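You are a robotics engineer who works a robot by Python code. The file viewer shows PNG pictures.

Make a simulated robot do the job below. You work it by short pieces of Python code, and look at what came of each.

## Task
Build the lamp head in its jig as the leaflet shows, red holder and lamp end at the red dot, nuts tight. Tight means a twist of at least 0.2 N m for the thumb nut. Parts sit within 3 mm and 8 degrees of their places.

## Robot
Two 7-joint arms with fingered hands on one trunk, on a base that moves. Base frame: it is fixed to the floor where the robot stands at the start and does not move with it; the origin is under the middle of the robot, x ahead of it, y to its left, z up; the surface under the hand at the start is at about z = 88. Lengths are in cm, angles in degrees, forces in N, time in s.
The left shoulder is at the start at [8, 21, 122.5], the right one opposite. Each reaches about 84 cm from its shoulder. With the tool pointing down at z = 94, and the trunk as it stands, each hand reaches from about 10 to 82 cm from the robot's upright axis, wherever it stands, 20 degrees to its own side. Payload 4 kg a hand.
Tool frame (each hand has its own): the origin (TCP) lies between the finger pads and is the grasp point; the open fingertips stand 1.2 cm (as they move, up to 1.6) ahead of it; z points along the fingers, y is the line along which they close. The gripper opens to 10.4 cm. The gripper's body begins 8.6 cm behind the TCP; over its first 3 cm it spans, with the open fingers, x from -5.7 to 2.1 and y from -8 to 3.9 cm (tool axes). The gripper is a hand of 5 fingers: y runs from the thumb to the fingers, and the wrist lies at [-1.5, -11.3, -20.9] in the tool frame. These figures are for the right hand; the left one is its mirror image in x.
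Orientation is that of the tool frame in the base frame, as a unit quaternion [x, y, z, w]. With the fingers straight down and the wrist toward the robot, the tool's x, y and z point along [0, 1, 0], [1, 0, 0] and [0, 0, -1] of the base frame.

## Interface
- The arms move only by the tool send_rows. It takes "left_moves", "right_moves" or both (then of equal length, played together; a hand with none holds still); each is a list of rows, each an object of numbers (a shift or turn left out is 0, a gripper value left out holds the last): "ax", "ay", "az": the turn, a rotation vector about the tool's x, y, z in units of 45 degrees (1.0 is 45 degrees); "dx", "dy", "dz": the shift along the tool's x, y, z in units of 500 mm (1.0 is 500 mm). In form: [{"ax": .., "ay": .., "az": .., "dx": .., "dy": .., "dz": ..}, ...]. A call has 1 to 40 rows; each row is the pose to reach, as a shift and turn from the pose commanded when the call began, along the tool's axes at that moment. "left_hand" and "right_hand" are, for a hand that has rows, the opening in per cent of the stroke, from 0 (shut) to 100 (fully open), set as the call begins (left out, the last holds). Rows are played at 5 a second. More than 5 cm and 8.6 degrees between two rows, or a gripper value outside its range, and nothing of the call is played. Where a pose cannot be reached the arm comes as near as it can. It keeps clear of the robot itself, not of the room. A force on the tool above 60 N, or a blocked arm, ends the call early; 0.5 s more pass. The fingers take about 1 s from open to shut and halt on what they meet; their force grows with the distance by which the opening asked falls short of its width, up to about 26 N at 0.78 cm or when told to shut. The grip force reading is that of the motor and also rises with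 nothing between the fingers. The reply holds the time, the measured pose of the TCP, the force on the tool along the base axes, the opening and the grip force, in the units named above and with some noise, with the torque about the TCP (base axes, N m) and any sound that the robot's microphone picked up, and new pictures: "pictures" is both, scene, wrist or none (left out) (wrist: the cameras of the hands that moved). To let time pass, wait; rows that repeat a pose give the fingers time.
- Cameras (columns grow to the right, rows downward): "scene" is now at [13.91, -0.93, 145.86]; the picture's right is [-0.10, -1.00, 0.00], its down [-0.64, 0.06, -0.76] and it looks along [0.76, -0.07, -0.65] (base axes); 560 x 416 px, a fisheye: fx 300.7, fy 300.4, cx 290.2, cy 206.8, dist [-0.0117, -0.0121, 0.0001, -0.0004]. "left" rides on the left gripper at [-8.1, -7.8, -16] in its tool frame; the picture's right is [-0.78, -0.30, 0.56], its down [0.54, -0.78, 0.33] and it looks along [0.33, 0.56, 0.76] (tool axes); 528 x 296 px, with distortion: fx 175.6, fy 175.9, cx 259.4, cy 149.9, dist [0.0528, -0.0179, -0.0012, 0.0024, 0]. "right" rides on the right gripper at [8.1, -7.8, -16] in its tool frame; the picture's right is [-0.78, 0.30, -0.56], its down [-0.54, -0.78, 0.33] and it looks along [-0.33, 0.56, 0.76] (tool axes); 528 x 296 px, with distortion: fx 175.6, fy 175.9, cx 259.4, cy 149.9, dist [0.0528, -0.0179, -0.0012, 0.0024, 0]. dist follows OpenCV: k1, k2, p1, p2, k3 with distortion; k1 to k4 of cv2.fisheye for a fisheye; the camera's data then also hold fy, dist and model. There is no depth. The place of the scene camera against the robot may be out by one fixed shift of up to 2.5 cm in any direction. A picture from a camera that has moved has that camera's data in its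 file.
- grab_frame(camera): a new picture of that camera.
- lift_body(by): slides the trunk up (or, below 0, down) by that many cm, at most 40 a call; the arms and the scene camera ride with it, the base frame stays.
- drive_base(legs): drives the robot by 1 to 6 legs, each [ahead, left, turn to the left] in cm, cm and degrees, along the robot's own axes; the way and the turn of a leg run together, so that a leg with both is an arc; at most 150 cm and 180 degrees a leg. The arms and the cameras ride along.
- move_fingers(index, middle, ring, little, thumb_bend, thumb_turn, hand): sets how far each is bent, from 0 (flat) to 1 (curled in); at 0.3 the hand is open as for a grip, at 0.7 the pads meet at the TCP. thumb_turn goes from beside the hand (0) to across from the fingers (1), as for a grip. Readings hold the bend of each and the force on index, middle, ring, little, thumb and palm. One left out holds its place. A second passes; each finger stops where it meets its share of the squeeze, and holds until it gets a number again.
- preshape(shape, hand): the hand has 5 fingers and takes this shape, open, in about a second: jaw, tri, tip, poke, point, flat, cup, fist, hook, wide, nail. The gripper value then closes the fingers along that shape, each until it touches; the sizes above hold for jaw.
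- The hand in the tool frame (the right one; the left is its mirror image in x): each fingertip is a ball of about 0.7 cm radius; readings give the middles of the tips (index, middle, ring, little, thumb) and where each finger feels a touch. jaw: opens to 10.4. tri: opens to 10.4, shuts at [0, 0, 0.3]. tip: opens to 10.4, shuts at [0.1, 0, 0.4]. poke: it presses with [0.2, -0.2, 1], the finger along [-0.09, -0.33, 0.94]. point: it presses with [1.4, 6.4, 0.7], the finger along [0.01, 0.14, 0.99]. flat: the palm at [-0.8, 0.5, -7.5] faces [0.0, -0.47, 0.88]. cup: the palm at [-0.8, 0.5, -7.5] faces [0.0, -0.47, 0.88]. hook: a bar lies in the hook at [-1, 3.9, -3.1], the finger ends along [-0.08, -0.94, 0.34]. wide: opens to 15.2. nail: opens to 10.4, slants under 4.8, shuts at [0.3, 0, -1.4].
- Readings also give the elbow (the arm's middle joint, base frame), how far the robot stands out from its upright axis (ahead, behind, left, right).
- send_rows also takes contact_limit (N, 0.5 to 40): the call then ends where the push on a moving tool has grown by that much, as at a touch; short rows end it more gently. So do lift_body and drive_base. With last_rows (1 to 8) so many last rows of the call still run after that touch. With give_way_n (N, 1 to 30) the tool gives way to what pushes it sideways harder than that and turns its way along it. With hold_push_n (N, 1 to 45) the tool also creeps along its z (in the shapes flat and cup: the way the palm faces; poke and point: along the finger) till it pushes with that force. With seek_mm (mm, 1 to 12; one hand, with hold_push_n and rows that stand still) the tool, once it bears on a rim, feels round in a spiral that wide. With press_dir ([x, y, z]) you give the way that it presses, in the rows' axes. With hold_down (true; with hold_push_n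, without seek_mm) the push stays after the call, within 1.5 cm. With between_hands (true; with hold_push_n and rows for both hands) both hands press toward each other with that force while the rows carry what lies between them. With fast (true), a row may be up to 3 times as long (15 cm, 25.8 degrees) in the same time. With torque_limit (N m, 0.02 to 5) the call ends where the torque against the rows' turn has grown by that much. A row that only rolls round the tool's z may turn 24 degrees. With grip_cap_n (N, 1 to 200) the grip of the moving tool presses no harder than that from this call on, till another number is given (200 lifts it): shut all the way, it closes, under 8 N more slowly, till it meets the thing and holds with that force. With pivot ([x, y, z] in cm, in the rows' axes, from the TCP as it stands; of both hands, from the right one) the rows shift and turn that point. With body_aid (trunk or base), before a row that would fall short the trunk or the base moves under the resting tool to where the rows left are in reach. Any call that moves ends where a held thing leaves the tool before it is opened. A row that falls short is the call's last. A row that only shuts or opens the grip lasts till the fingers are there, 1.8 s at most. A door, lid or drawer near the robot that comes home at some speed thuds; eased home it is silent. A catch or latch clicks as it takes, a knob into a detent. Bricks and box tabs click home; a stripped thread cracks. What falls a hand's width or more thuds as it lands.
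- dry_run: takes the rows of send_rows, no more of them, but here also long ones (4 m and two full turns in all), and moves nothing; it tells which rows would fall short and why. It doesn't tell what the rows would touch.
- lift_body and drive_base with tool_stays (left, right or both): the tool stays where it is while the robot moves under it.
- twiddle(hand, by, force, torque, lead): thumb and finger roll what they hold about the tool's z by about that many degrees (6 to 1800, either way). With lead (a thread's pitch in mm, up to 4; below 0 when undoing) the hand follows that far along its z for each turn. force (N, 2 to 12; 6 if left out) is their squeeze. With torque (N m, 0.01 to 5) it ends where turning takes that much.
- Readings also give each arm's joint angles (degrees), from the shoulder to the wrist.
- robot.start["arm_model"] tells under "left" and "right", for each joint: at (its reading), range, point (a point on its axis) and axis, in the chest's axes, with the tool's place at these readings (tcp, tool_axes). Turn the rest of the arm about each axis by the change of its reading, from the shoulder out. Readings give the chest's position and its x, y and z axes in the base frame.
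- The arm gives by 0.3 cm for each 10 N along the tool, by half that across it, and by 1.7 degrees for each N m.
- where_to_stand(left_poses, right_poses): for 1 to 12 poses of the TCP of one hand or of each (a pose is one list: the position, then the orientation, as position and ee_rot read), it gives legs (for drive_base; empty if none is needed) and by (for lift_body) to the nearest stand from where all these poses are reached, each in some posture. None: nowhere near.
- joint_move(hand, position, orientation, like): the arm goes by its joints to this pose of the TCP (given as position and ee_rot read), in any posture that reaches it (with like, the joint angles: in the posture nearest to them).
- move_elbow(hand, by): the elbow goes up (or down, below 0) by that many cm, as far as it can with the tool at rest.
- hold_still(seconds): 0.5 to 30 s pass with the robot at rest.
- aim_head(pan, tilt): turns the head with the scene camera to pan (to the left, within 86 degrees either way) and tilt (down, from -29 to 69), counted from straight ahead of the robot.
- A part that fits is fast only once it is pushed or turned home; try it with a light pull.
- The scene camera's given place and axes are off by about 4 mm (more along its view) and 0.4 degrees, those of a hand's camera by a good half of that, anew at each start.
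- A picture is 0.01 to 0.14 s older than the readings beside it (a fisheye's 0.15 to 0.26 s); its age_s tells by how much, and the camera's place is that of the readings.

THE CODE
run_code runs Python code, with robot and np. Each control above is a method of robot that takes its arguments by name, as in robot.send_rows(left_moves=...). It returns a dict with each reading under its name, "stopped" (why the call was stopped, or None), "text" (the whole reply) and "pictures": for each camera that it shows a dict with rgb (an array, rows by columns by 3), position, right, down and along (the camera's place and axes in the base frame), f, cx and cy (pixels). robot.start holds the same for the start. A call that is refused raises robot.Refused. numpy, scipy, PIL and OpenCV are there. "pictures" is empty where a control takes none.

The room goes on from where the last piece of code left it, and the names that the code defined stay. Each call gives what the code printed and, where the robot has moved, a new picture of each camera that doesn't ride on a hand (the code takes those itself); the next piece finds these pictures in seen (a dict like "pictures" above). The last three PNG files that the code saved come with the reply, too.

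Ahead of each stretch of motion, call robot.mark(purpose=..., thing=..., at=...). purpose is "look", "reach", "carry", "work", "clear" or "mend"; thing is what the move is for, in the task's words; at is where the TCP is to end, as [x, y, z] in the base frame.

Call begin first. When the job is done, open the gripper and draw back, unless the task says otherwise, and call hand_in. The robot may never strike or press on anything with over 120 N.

Request:
begin()

```text
The code runs in /workdir/runs/start0.
t: 0.0
left_position: [54.77, 24.52, 116.79]
left_ee_rot: [0.707, 0.707, -0.001, 0.0]
left_ft_force: [-0.2, 0.6, -0.4]
left_ft_torque: [-0.03, -0.03, 0.04]
left_grip_width: 10.39
left_grip_force: 0.1
left_shape: jaw
left_bend: [0.3, 0.3, 0.3, 0.3, 0.3, 0.97]
left_finger forces: [0.1, 0.0, 0.1, 0.1, 0.0, 0.0]
left_fingertips: [[-0.54, 5.82, 0.33], [1.06, 5.93, 0.41], [2.8, 6.01, 0.01], [4.3, 5.68, -1.94], [0.04, -5.83, 0.21]]
left_joint angles: [29.0, 71.7, -26.6, 92.6, 35.7, -115.6, 17.8]
left_elbow: [32.07, 35.41, 111.62]
right_position: [54.43, -23.3, 115.68]
right_ee_rot: [0.708, 0.706, 0.0, -0.001]
right_ft_force: [-0.1, 0.3, 0.5]
right_ft_torque: [0.02, 0.0, 0.0]
right_grip_width: 10.35
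right_grip_force: 0.1
right_shape: jaw
right_bend: [0.3, 0.3, 0.3, 0.3, 0.3, 0.97]
right_finger forces: [0.0, 0.0, 0.0, 0.0, 0.0, 0.0]
right_fingertips: [[0.59, 5.76, 0.32], [-1.15, 5.88, 0.38], [-2.86, 5.96, -0.01], [-4.27, 5.66, -1.89], [0.01, -5.94, 0.18]]
right_joint angles: [-20.6, 72.9, 34.7, 94.8, -34.7, -115.6, -31.7]
right_elbow: [34.08, -10.11, 112.15]
trunk travel left (down, up): [-60.0, 24.0]
robot x, y, heading: [-0.13, 0.26, 0.0]
stands out: [62.4, 27.0, 42.3, 29.6]
chest position: [0.31, 0.11, 122.45]
chest axes: [[1.0, 0.0, -0.0032], [0.0, 1.0, -0.0006], [0.0032, 0.0006, 1.0]]
head pan, tilt: [-5.5, 40.2]
at 0 s; pictures: scene
```

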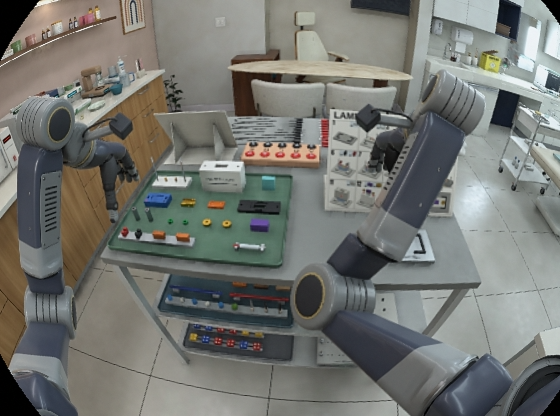

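```python
import cv2, numpy as np
from PIL import Image
print(robot.start.keys())
print(robot.start['arm_model'])
pics={}
for c in ['scene','left','right']:
    r=robot.grab_frame(camera=c)
    p=r['pictures'][c]; pics[c]=p
    print(c,{k:v for k,v in p.items() if k!='rgb'})
    Image.fromarray(p['rgb']).resize((p['rgb'].shape[1]*3,p['rgb'].shape[0]*3),Image.LANCZOS).save(f'{c}0.png')
print(r['text'])
```

```text
dict_keys(['stopped', 'text', 't', 'left_position', 'left_ee_rot', 'left_ft_force', 'left_ft_torque', 'left_grip_width', 'left_grip_force', 'left_shape', 'left_bend', 'left_finger forces', 'left_fingertips', 'left_joint angles', 'left_elbow', 'right_position', 'right_ee_rot', 'right_ft_force', 'right_ft_torque', 'right_grip_width', 'right_grip_force', 'right_shape', 'right_bend', 'right_finger forces', 'right_fingertips', 'right_joint angles', 'right_elbow', 'trunk travel left (down, up)', 'robot x, y, heading', 'stands out', 'chest position', 'chest axes', 'head pan, tilt', 'pictures', 'arm_model'])
{'left': {'at': [28.96, 71.73, -26.6, 92.55, 35.71, -115.55, 17.85], 'range': [[-107.0, 107.0], [-66.0, 124.0], [-147.0, 147.0], [2.0, 147.0], [-164.0, 164.0], [-115.0, 115.0], [-172.0, 172.0]], 'point': [[7.59, 20.93, 7.05], [7.61, 20.93, 0.05], [15.1, 25.07, -2.75], [31.65, 35.24, -10.97], [34.0, 31.69, -2.14], [42.6, 26.05, 15.47], [46.84, 26.05, 9.9]], 'axis': [[-0.0032, -0.0006, 1.0], [0.4842, -0.8749, 0.001], [-0.8318, -0.46, 0.3106], [0.3115, -0.8501, -0.4247], [-0.4219, 0.2767, -0.8634], [-0.244, -0.9518, -0.1858], [-0.6057, 0.0, 0.7957]], 'slides': [False, False, False, False, False, False, False], 'tcp': [54.05, 24.55, -5.39], 'tool_axes': [[0.0002, 1.0, 0.0002], [1.0, -0.0002, 0.0049], [0.0049, 0.0002, -1.0]]}, 'right': {'at': [-20.6, 72.89, 34.72, 94.75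, -34.75, -115.57, -31.74], 'range': [[-107.0, 107.0], [-66.0, 124.0], [-147.0, 147.0], [2.0, 147.0], [-164.0, 164.0], [-115.0, 115.0], [-172.0, 172.0]], 'point': [[7.59, -21.07, 7.02], [7.61, -21.07, 0.02], [15.67, -18.04, -2.6], [33.63, -10.08, -10.29], [35.12, -15.23, -2.08], [42.24, -24.92, 14.41], [46.48, -24.92, 8.84]], 'axis': [[0.0032, 0.0006, -1.0], [0.3519, -0.9361, 0.0006], [0.8956, 0.3365, -0.2911], [0.1341, -0.828, -0.5445], [0.3486, -0.4749, 0.808], [-0.4186, -0.8503, -0.3191], [0.606, 0.0002, -0.7954]], 'slides': [False, False, False, False, False, False, False], 'tcp': [53.69, -23.42, -6.46], 'tool_axes': [[0.0001, 1.0, 0.0004], [1.0, -0.0001, 0.0053], [0.0053, 0.0004, -1.0]]}}
scene {'position': array([ 13.91,  -0.93, 145.86]), 'right': array([-9.650e-02, -9.953e-01,  9.000e-04]), 'down': array([-0.6448,  0.0619, -0.7619]), 'along': array([ 0.7583, -0.0741, -0.6477]), 'f': 300.7, 'cx': 290.2, 'cy': 206.8, 'fy': 300.4, 'dist': array([-0.0117, -0.0121,  0.0001, -0.0004]), 'model': 'fisheye', 'age_s': 0.21}
left {'position': array([ 47.03,  16.7 , 132.81]), 'right': array([-0.2964, -0.7777, -0.5544]), 'down': array([-0.7768,  0.534 , -0.3338]), 'along': array([ 0.5556,  0.3318, -0.7623]), 'f': 175.6, 'cx': 259.4, 'cy': 149.9, 'fy': 175.9, 'dist': array([ 0.0528, -0.0179, -0.0012,  0.0024,  0.    ]), 'model': 'radial', 'age_s': 0.022}
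right {'position': array([ 46.61, -15.27, 131.71]), 'right': array([ 0.2975, -0.7763,  0.5557]), 'down': array([-0.777 , -0.5351, -0.3316]), 'along': array([ 0.5547, -0.3332, -0.7624]), 'f': 175.6, 'cx': 259.4, 'cy': 149.9, 'fy': 175.9, 'dist': array([ 0.0528, -0.0179, -0.0012,  0.0024,  0.    ]), 'model': 'radial', 'age_s': 0.042}
taken
at 0 s; pictures: scene0.png, left0.png, right0.png
```

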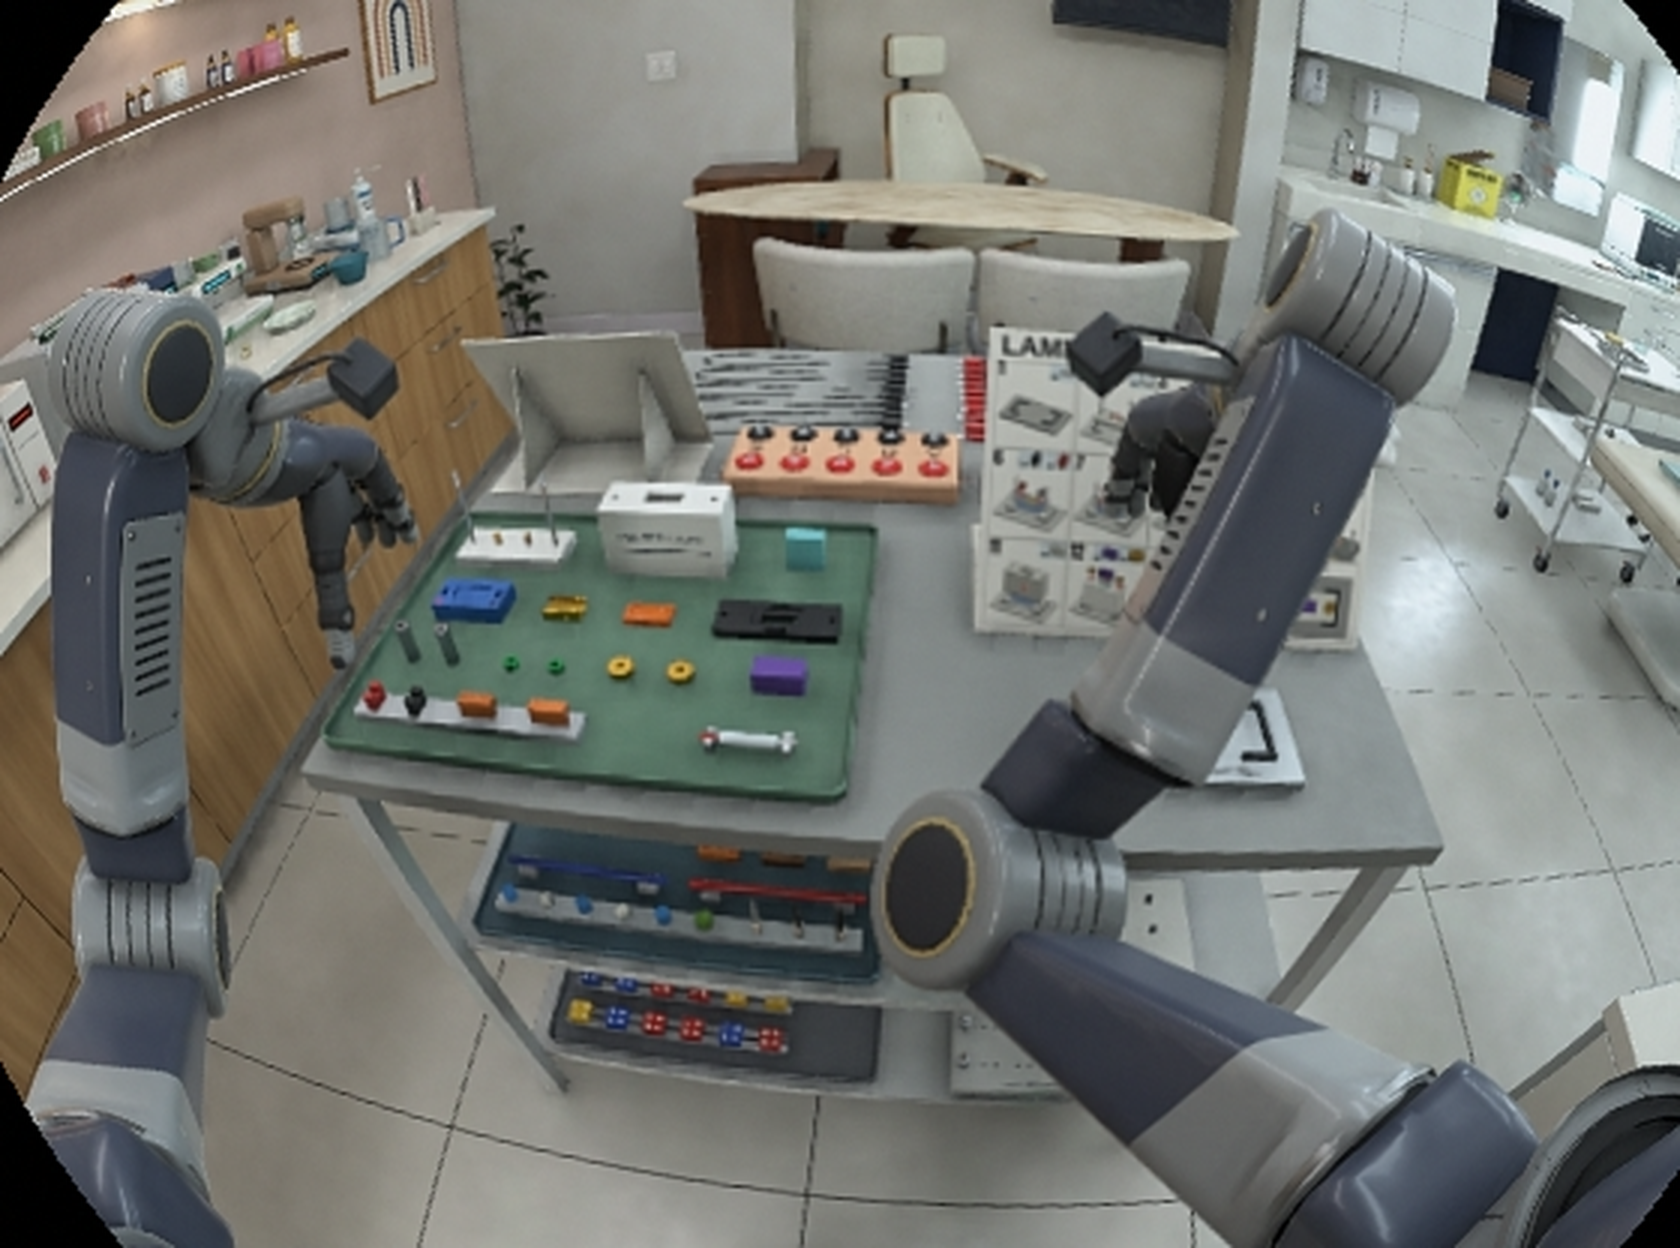

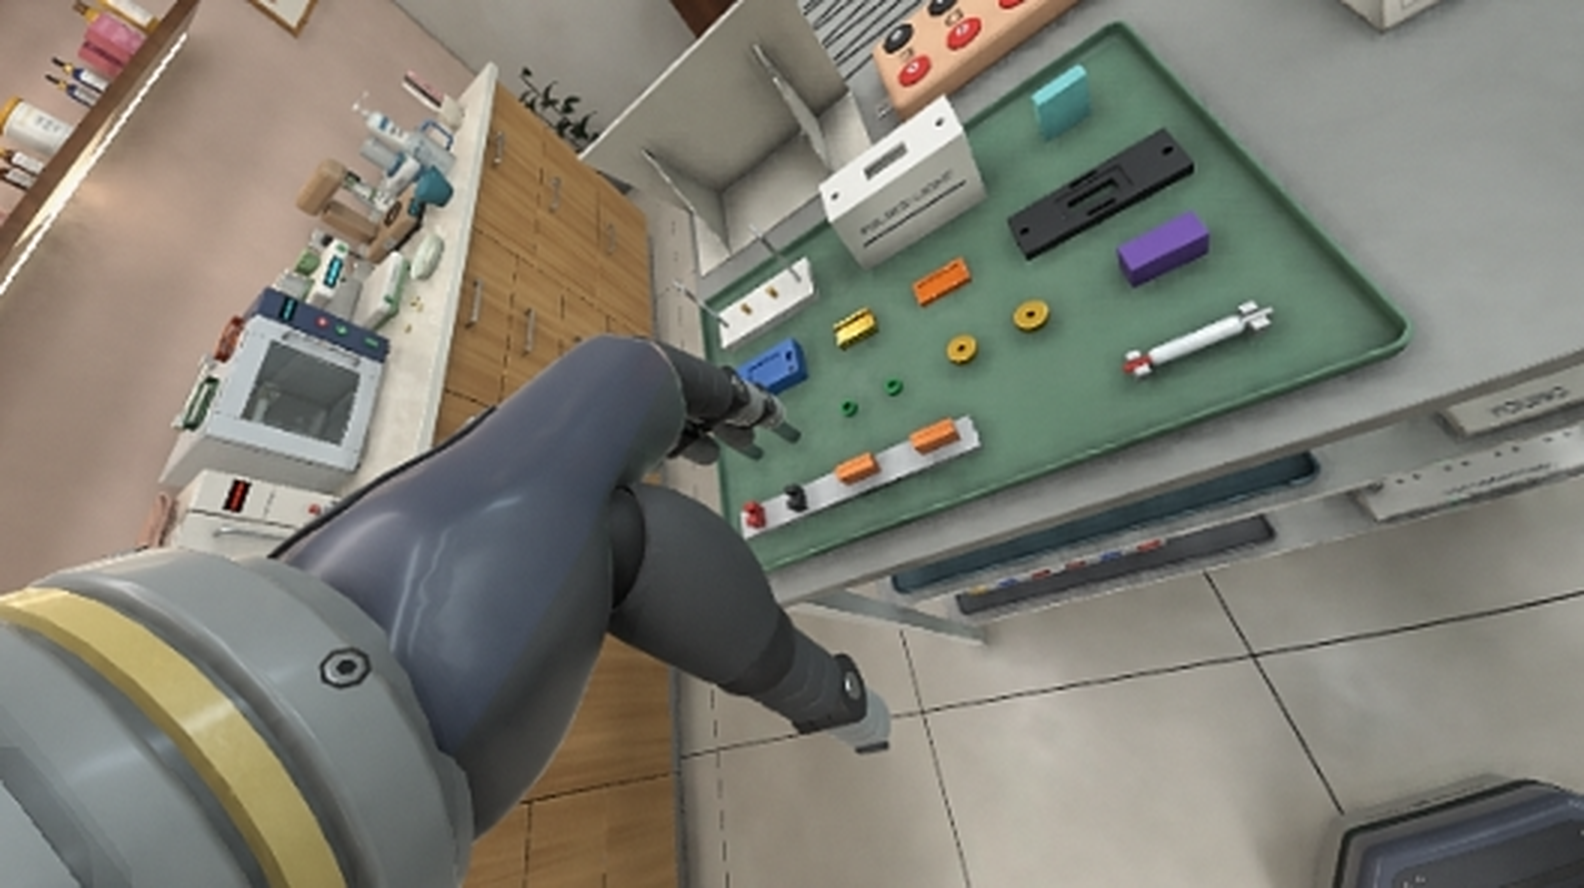

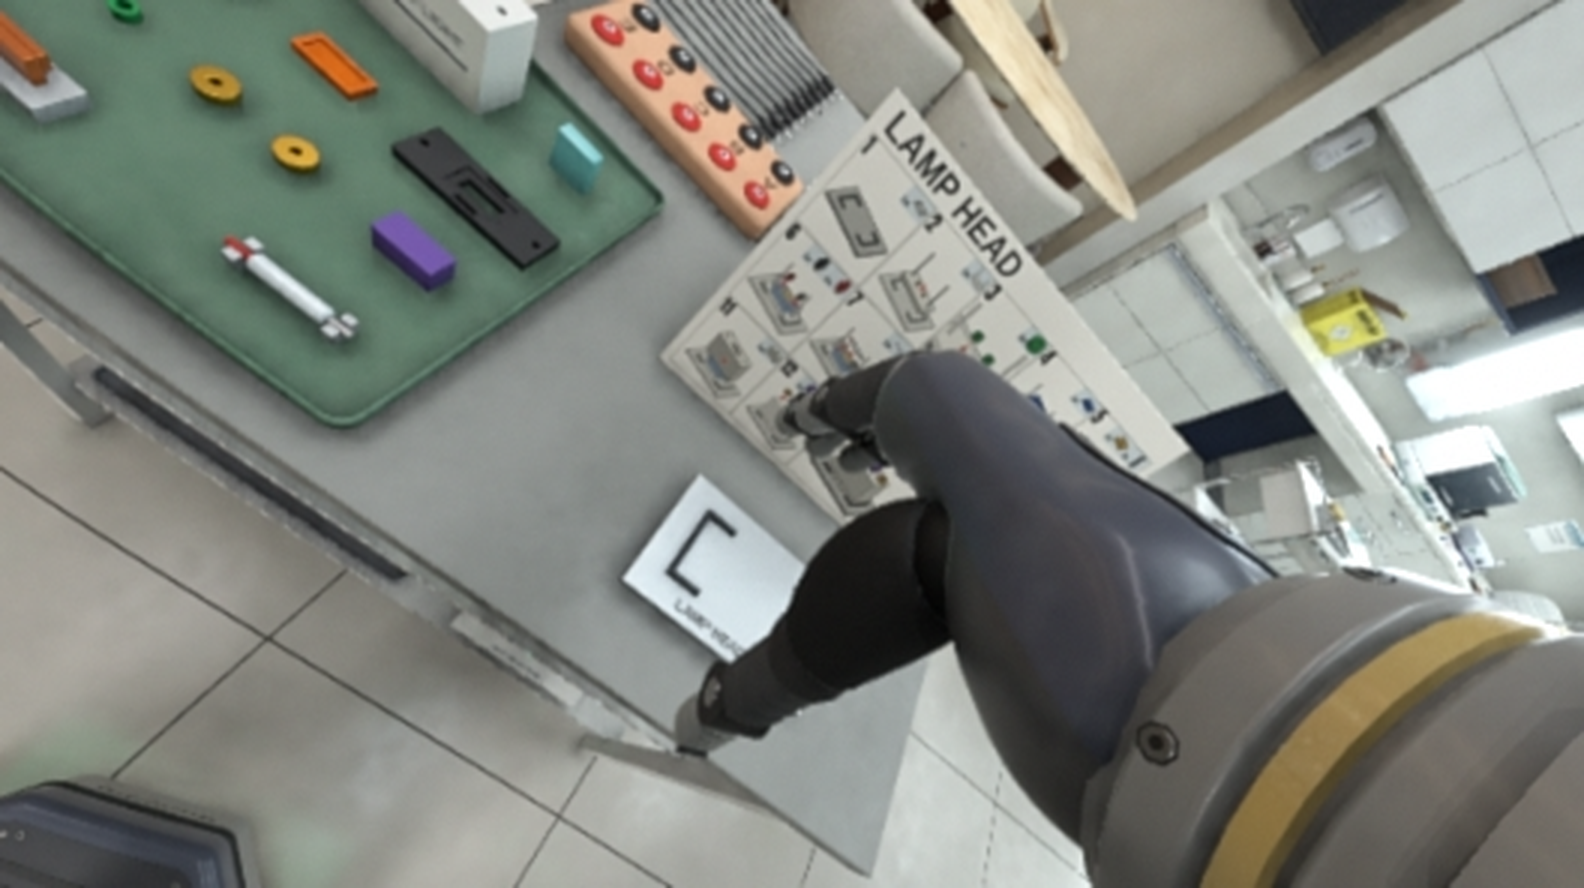

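```python
from scipy.spatial.transform import Rotation as Rot, Slerp
from scipy.optimize import least_squares
def camR(p): return np.stack([p['right'],p['down'],p['along']],1)
def Kmat(p): return np.array([[p['f'],0,p['cx']],[0,p.get('fy',p['f']),p['cy']],[0,0,1.]])
def proj(p,P):
    P=np.asarray(P,float); sh=P.shape[:-1]
    Q=(P.reshape(-1,3)-p['position'])@camR(p)
    d=p['dist']
    if p['model']=='fisheye':
        r=np.hypot(Q[:,0],Q[:,1]); th=np.arctan2(r,Q[:,2])
        td=th*(1+d[0]*th**2+d[1]*th**4+d[2]*th**6+d[3]*th**8)
        x=td*Q[:,0]/np.maximum(r,1e-9); y=td*Q[:,1]/np.maximum(r,1e-9)
    else:
        z=np.maximum(Q[:,2],1e-3); a=Q[:,0]/z; b=Q[:,1]/z; r2=a*a+b*b
        r2c=np.minimum(r2,4.0)
        k=1+d[0]*r2c+d[1]*r2c**2+d[4]*r2c**3
        x=a*k+2*d[2]*a*b+d[3]*(r2+2*a*a); y=b*k+d[2]*(r2+2*b*b)+2*d[3]*a*b
    return np.stack([p['f']*x+p['cx'],p['fy']*y+p['cy']],1).reshape(sh+(2,))
def ray(p,uv):
    uv=np.asarray(uv,float).reshape(-1,1,2)
    if p['model']=='fisheye': n=cv2.fisheye.undistortPoints(uv,Kmat(p),np.array(p['dist'],float))
    else: n=cv2.undistortPointsIter(uv,Kmat(p),np.array(p['dist'],float),None,None,(3,100,1e-9))
    n=n.reshape(-1,2); v=np.c_[n,np.ones(len(n))]@camR(p).T
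    v/=np.linalg.norm(v,axis=1,keepdims=True)
    return v[0] if len(v)==1 else v
def onz(p,uv,z):
    v=ray(p,uv); 
    if v.ndim==1: return p['position']+v*(z-p['position'][2])/v[2]
    return p['position']+v*((z-p['position'][2])/v[:,2])[:,None]
def tri(obs):
    A=np.zeros((3,3));b=np.zeros(3)
    for p,uv in obs:
        v=ray(p,uv); M=np.eye(3)-np.outer(v,v); A+=M; b+=M@p['position']
    X=np.linalg.solve(A,b)
    return X,[np.round(proj(p,X)-np.array(uv),2) for p,uv in obs]
def grab(c,n=6):
    ims=[]
    for i in range(n):
        p=robot.grab_frame(camera=c)['pictures'][c]; ims.append(p['rgb'].astype(np.float32))
    p=dict(p); p['rgb']=np.mean(ims,0); return p
def sample(p,P,interp=cv2.INTER_CUBIC):
    uv=proj(p,P).astype(np.float32)
    return np.clip(cv2.remap(p['rgb'].astype(np.float32),uv[...,0],uv[...,1],interp),0,255).astype(np.uint8)
def save(im,name): Image.fromarray(np.clip(im,0,255).astype(np.uint8)).save(name)
def topview(p,x0,x1,y0,y1,z,s=20,grid=5,name=None):
    # up = +x, left = +y
    xs=x1-(np.arange(int((x1-x0)*s))+.5)/s; ys=y1-(np.arange(int((y1-y0)*s))+.5)/s
    X,Y=np.meshgrid(xs,ys,indexing='ij'); im=sample(p,np.stack([X,Y,np.full_like(X,z)],-1)).copy()
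    if grid:
        ov=im.copy()
        for x in np.arange(np.ceil(x0/grid)*grid,x1,grid):
            r=int((x1-x)*s); cv2.line(ov,(0,r),(im.shape[1],r),(255,255,0),1); cv2.putText(im,f'{x:g}',(2,r-2),0,.45,(255,0,0),1);cv2.putText(ov,f'{x:g}',(2,r-2),0,.45,(255,0,0),1)
        for y in np.arange(np.ceil(y0/grid)*grid,y1,grid):
            c=int((y1-y)*s); cv2.line(ov,(c,0),(c,im.shape[0]),(255,255,0),1); cv2.putText(im,f'{y:g}',(c+2,12),0,.45,(255,0,0),1);cv2.putText(ov,f'{y:g}',(c+2,12),0,.45,(255,0,0),1)
        im=cv2.addWeighted(im,.7,ov,.3,0)
    if name: save(im,name)
    return im
def crop(p,u0,v0,u1,v1,s=8,name=None,tick=10):
    im=cv2.resize(np.clip(p['rgb'][v0:v1,u0:u1],0,255).astype(np.float32),None,fx=s,fy=s,interpolation=cv2.INTER_CUBIC)
    im=np.clip(im,0,255).astype(np.uint8).copy()
    if tick:
        for u in range((u0//tick+1)*tick,u1,tick):
            c=int((u-u0+.5)*s); cv2.line(im,(c,0),(c,8),(255,0,0),1); cv2.putText(im,str(u),(c-12,20),0,.4,(255,0,0),1)
        for v in range((v0//tick+1)*tick,v1,tick):
            r=int((v-v0+.5)*s); cv2.line(im,(0,r),(8,r),(255,0,0),1); cv2.putText(im,str(v),(10,r+4),0,.4,(255,0,0),1)
    if name: save(im,name)
    return im
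S0=grab('scene',12); L0=grab('left',12); R0=grab('right',12)
topview(S0,35,100,-60,40,88,s=16,name='a.png')
topview(L0,35,100,-60,40,88,s=16,name='b.png')
topview(R0,35,100,-60,40,88,s=16,name='c.png')
```

```text
at 0 s; pictures: a.png, b.png, c.png
```

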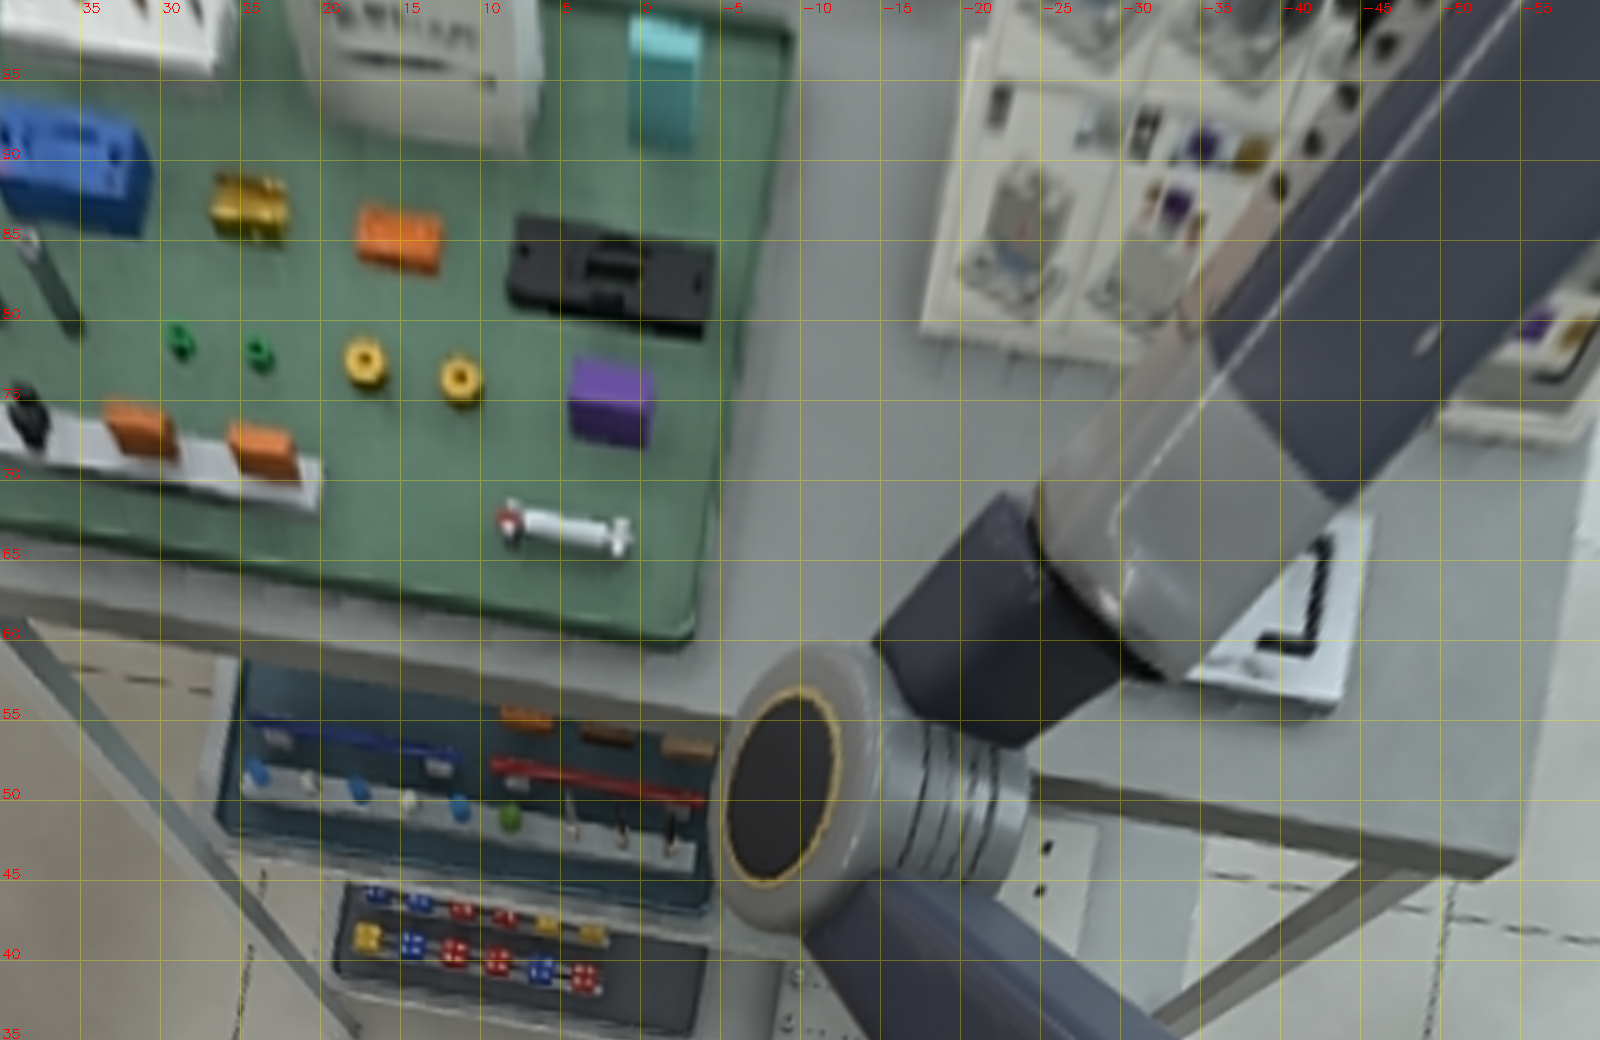

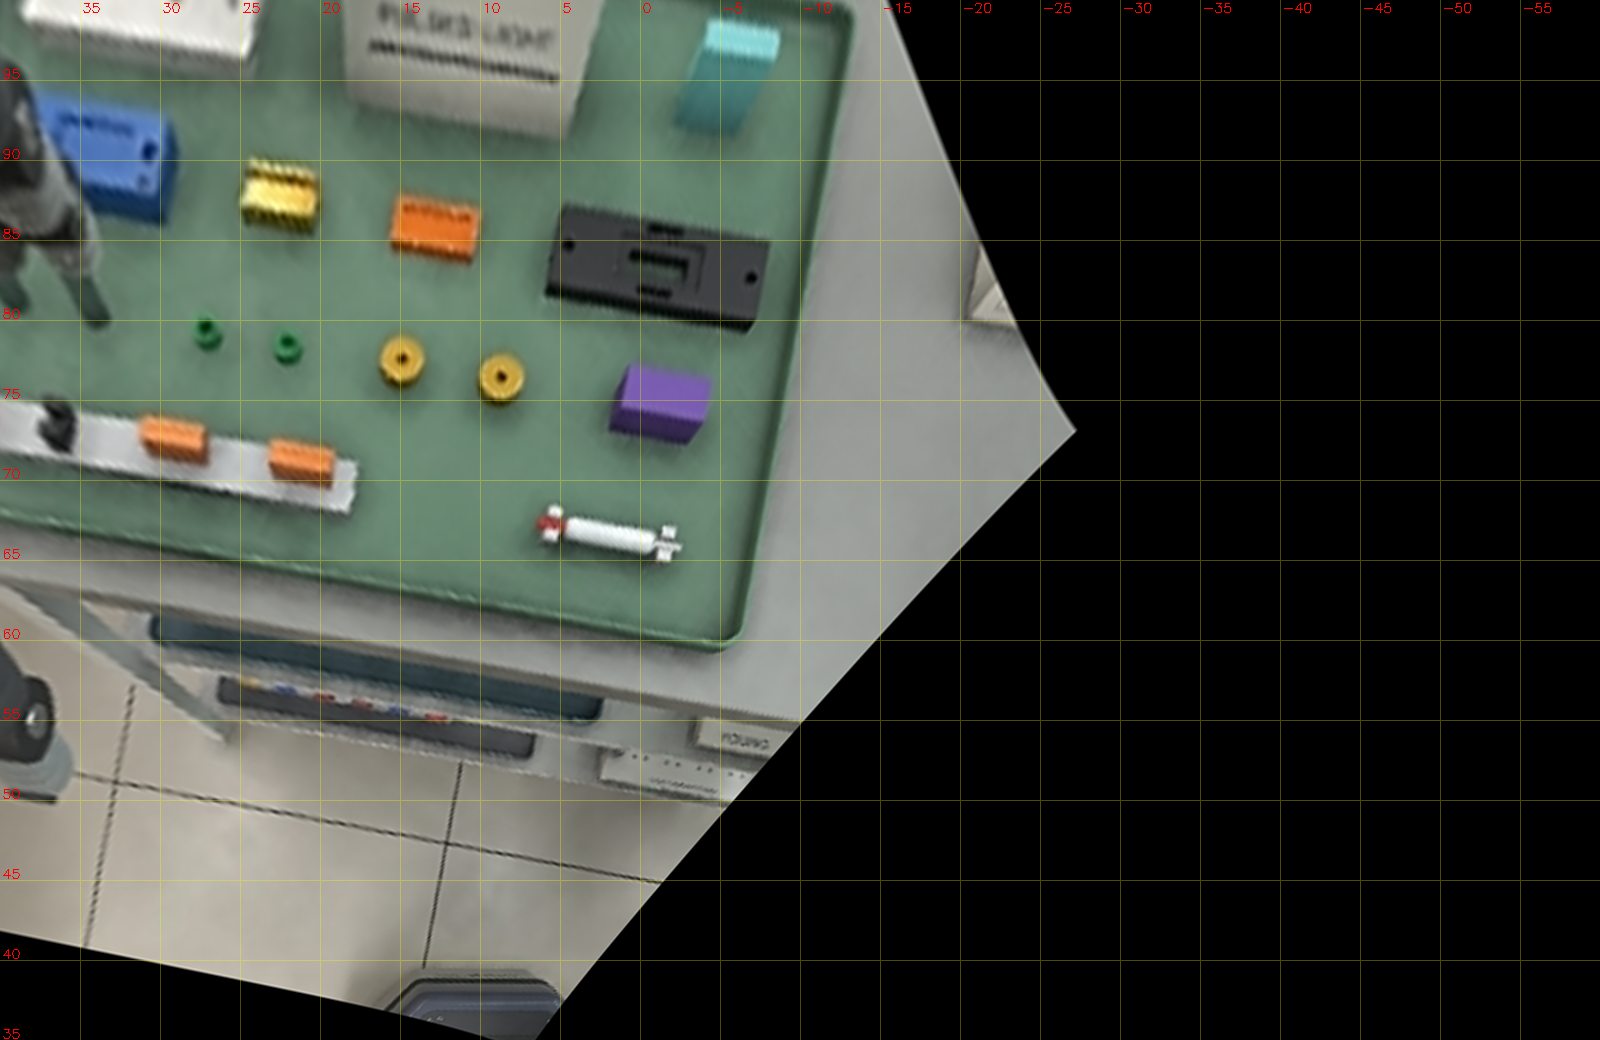

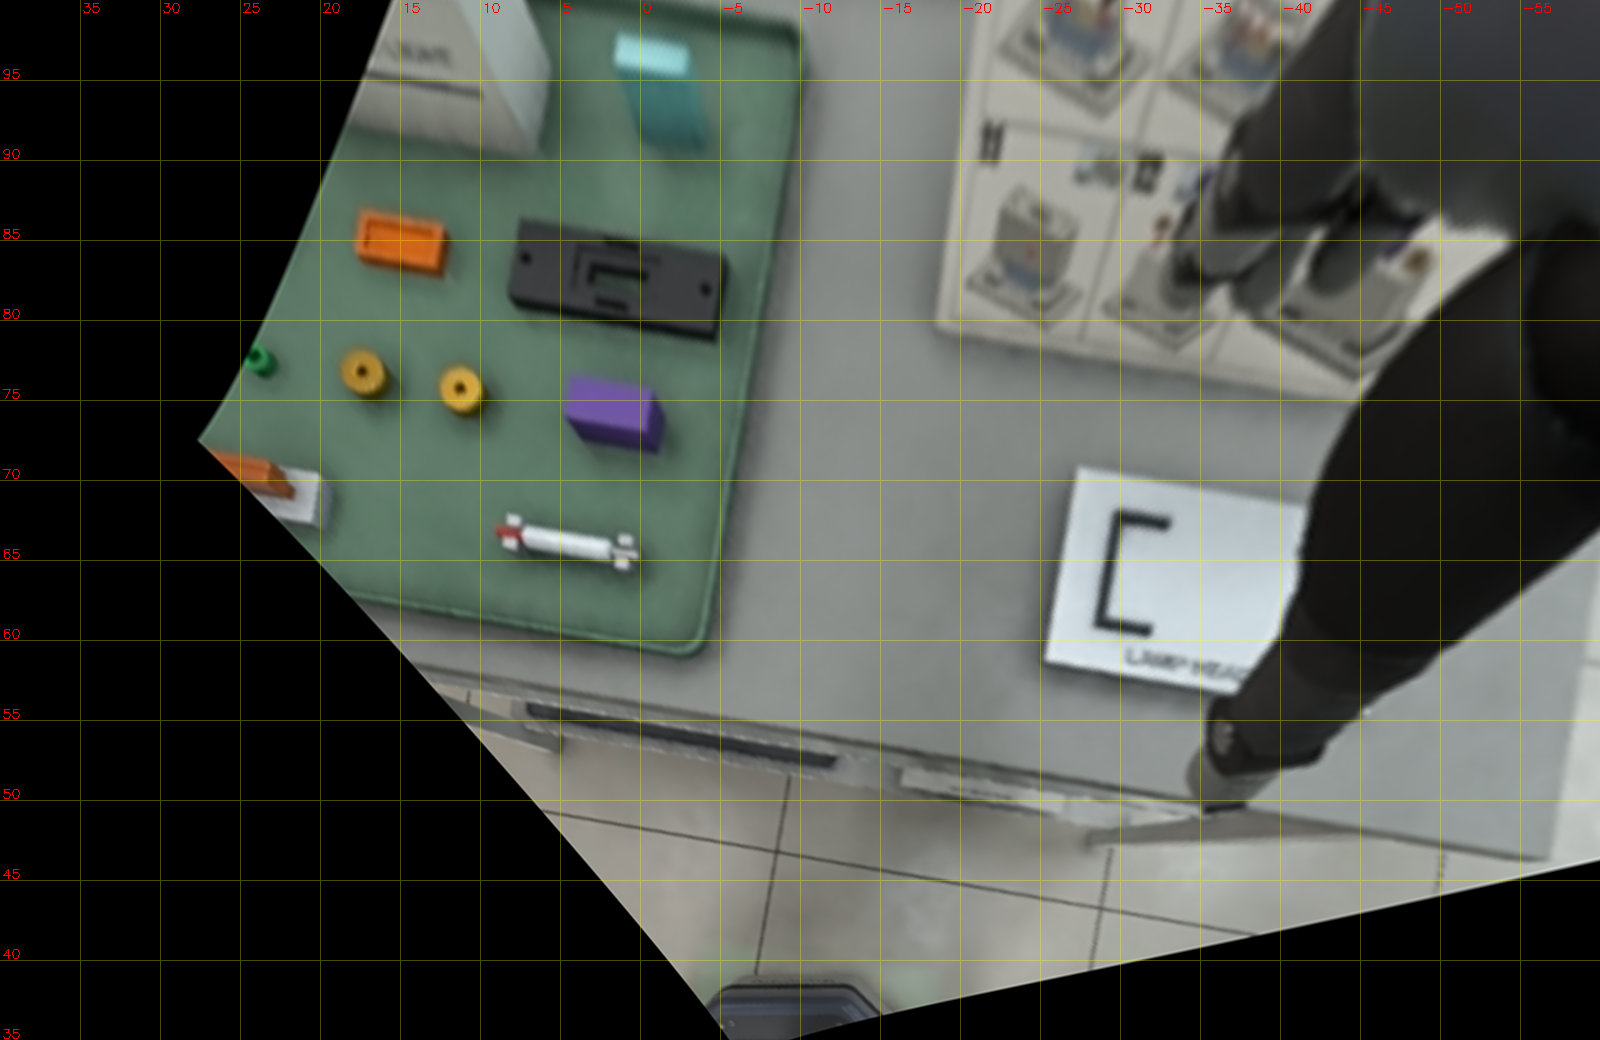

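```python
crop(S0,100,100,300,275,s=7,name='a.png')
crop(L0,215,0,480,195,s=6,name='b.png')
crop(R0,0,0,400,240,s=4,name='c.png',tick=20)
```

```text
at 0 s; pictures: a.png, b.png, c.png
```

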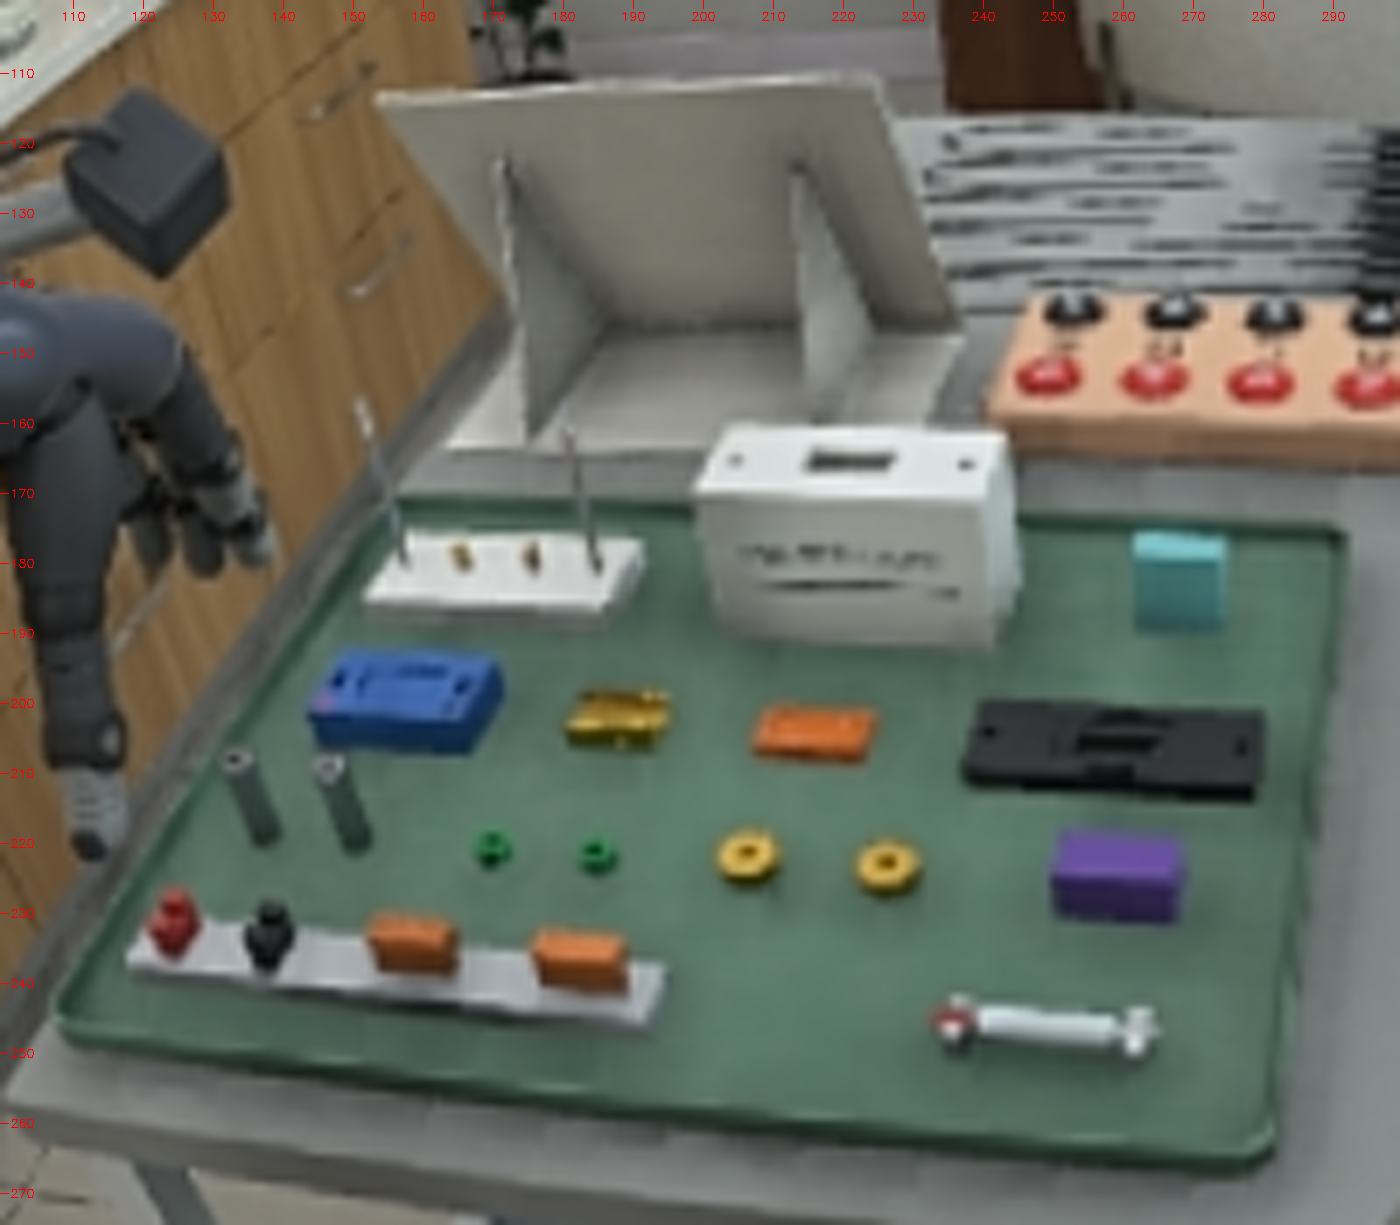

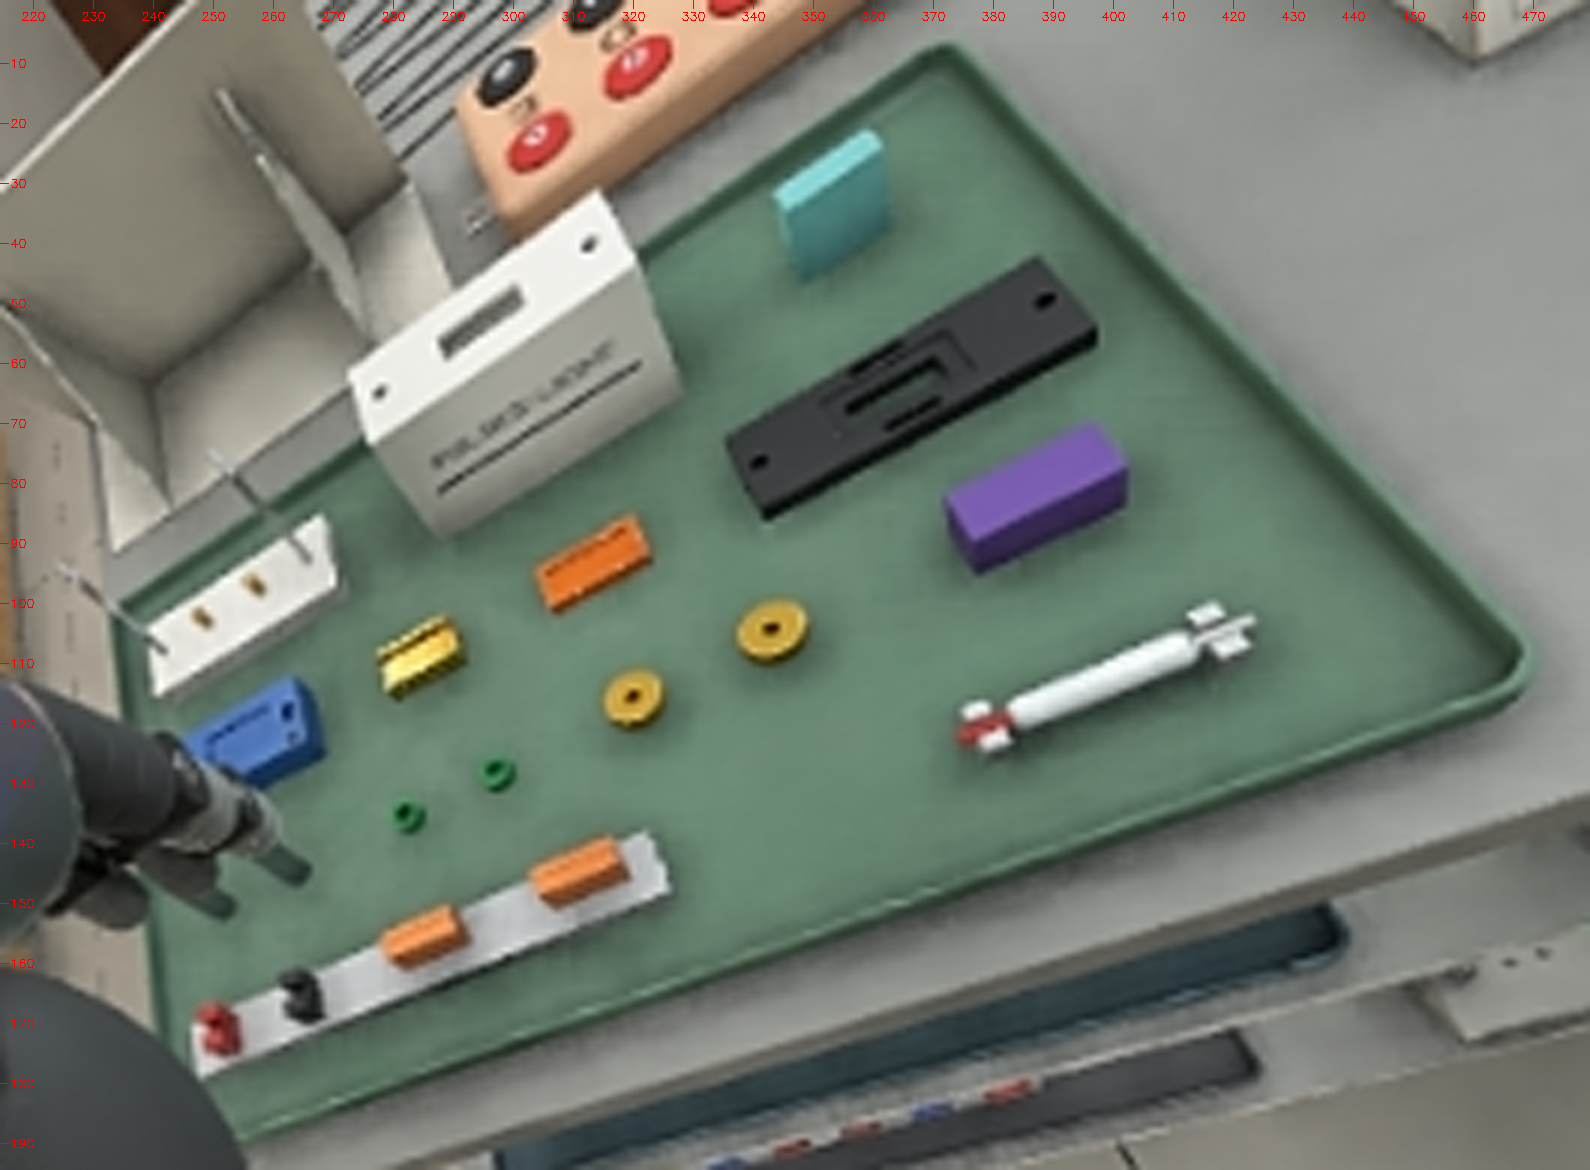

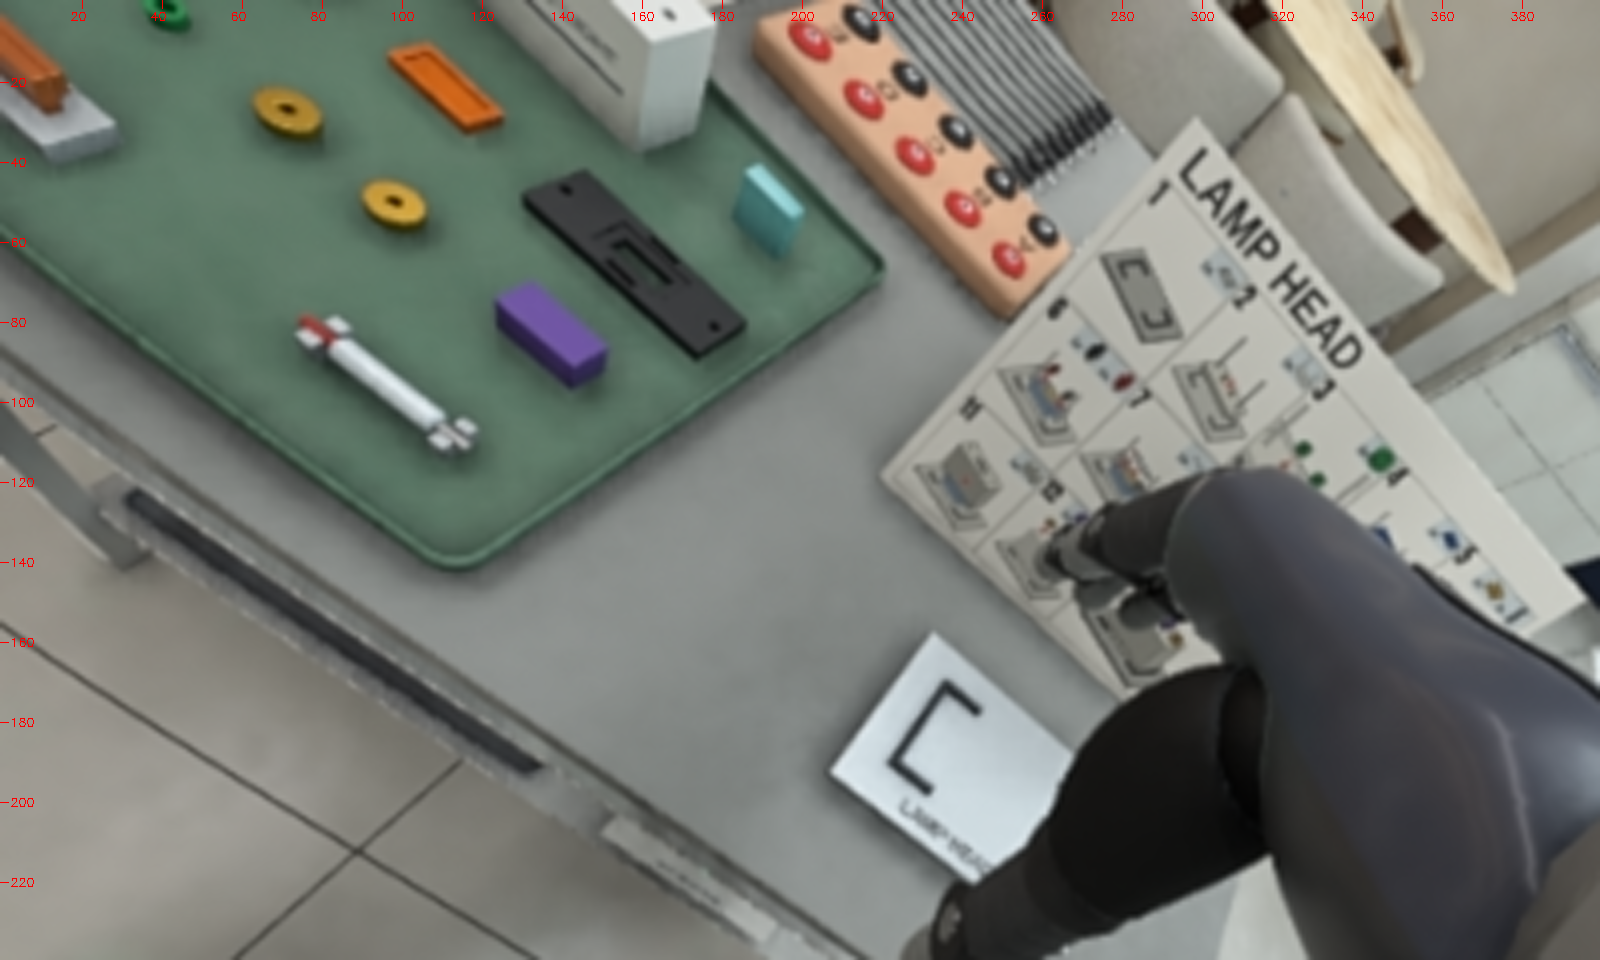

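```python
np.set_printoptions(precision=2,suppress=True,linewidth=160)
pts={'nut2':[(S0,(226.2,222.8)),(L0,(343.0,104.2)),(R0,(98.0,49.8))],
'nut1':[(S0,(206.4,221.4)),(L0,(320,115.5)),(R0,(71.3,26.8))],
'bpR':[(S0,(276.9,206.1)),(L0,(388.7,49.5)),(R0,(178,81))],
'bpL':[(S0,(240.7,204.1)),(L0,(341,76.3)),(R0,(141,46.8))],
'hR':[(S0,(237.4,165.8)),(L0,(312.7,40.2)),(R0,(166.8,3))],
'lfBL':[(S0,(324.7,209)),(L0,(460,9.5)),(R0,(219.8,118))]}
for k,o in pts.items():
    print(k,tri(o), tri(o[1:]))
print(tri([(S0,(329.8,108.8)),(R0,(298.8,28.5))]))
print('stud top L',tri([(S0,(151,157)),(L0,(225,94))]))
print('stud top R',tri([(S0,(180.8,160.5)),(L0,(250.3,74.8))]))
print('stud bot L',tri([(S0,(157.3,180)),(L0,(242.2,108.3))]))
print('stud bot R',tri([(S0,(184.7,181)),(L0,(266.2,93))]))
crop(S0,310,95,480,290,s=6,name='a.png')
```

```text
nut2 (array([73.95,  9.84, 90.84]), [array([ 2.95, -1.74]), array([-1.16,  3.4 ]), array([-1.06, -1.34])]) (array([73.83,  9.3 , 91.42]), [array([0.76, 1.11]), array([ 0.96, -1.27])])
nut1 (array([75.04, 15.58, 90.74]), [array([ 2.7 , -1.57]), array([-0.95,  3.14]), array([-0.67, -1.29])]) (array([74.84, 14.98, 91.4 ]), [array([0.74, 1.11]), array([ 1.03, -1.4 ])])
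bpR (array([79.34, -4.45, 91.26]), [array([ 3.21, -2.15]), array([-1.45,  4.03]), array([-1.52, -1.29])]) (array([79.37, -4.94, 91.65]), [array([0.72, 1.12]), array([ 0.69, -0.99])])
bpL (array([81.45,  5.99, 91.02]), [array([ 2.99, -1.92]), array([-1.05,  3.53]), array([-1.24, -1.37])]) (array([81.34,  5.46, 91.54]), [array([0.71, 1.11]), array([ 0.78, -1.21])])
hR (array([91.3 ,  6.66, 98.  ]), [array([ 2.81, -1.97]), array([-0.61,  3.8 ]), array([-1.39, -1.78])]) (array([91.25,  6.16, 98.37]), [array([0.72, 1.29]), array([ 0.76, -1.5 ])])
lfBL (array([ 78.08, -17.94,  90.15]), [array([ 2.68, -2.16]), array([-1.5 ,  3.76]), array([-1.43, -0.75])]) (array([ 78.22, -18.38,  90.41]), [array([0.57, 0.82]), array([ 0.43, -0.57])])
(array([100.53, -21.87, 111.51]), [array([ 0.38, -1.38]), array([-1.56,  1.22])])
stud top L (array([ 91.39,  33.56, 103.75]), [array([ 1.32, -2.03]), array([0.23, 2.63])])
stud top R (array([ 93.14,  24.73, 101.08]), [array([ 1.14, -3.76]), array([1.34, 4.26])])
stud bot L (array([95.08, 35.14, 92.66]), [array([ 1.76, -1.84]), array([-0.34,  2.43])])
stud bot R (array([92.08, 24.68, 93.52]), [array([ 1.44, -2.29]), array([0.06, 2.8 ])])
at 0 s; pictures: a.png
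```

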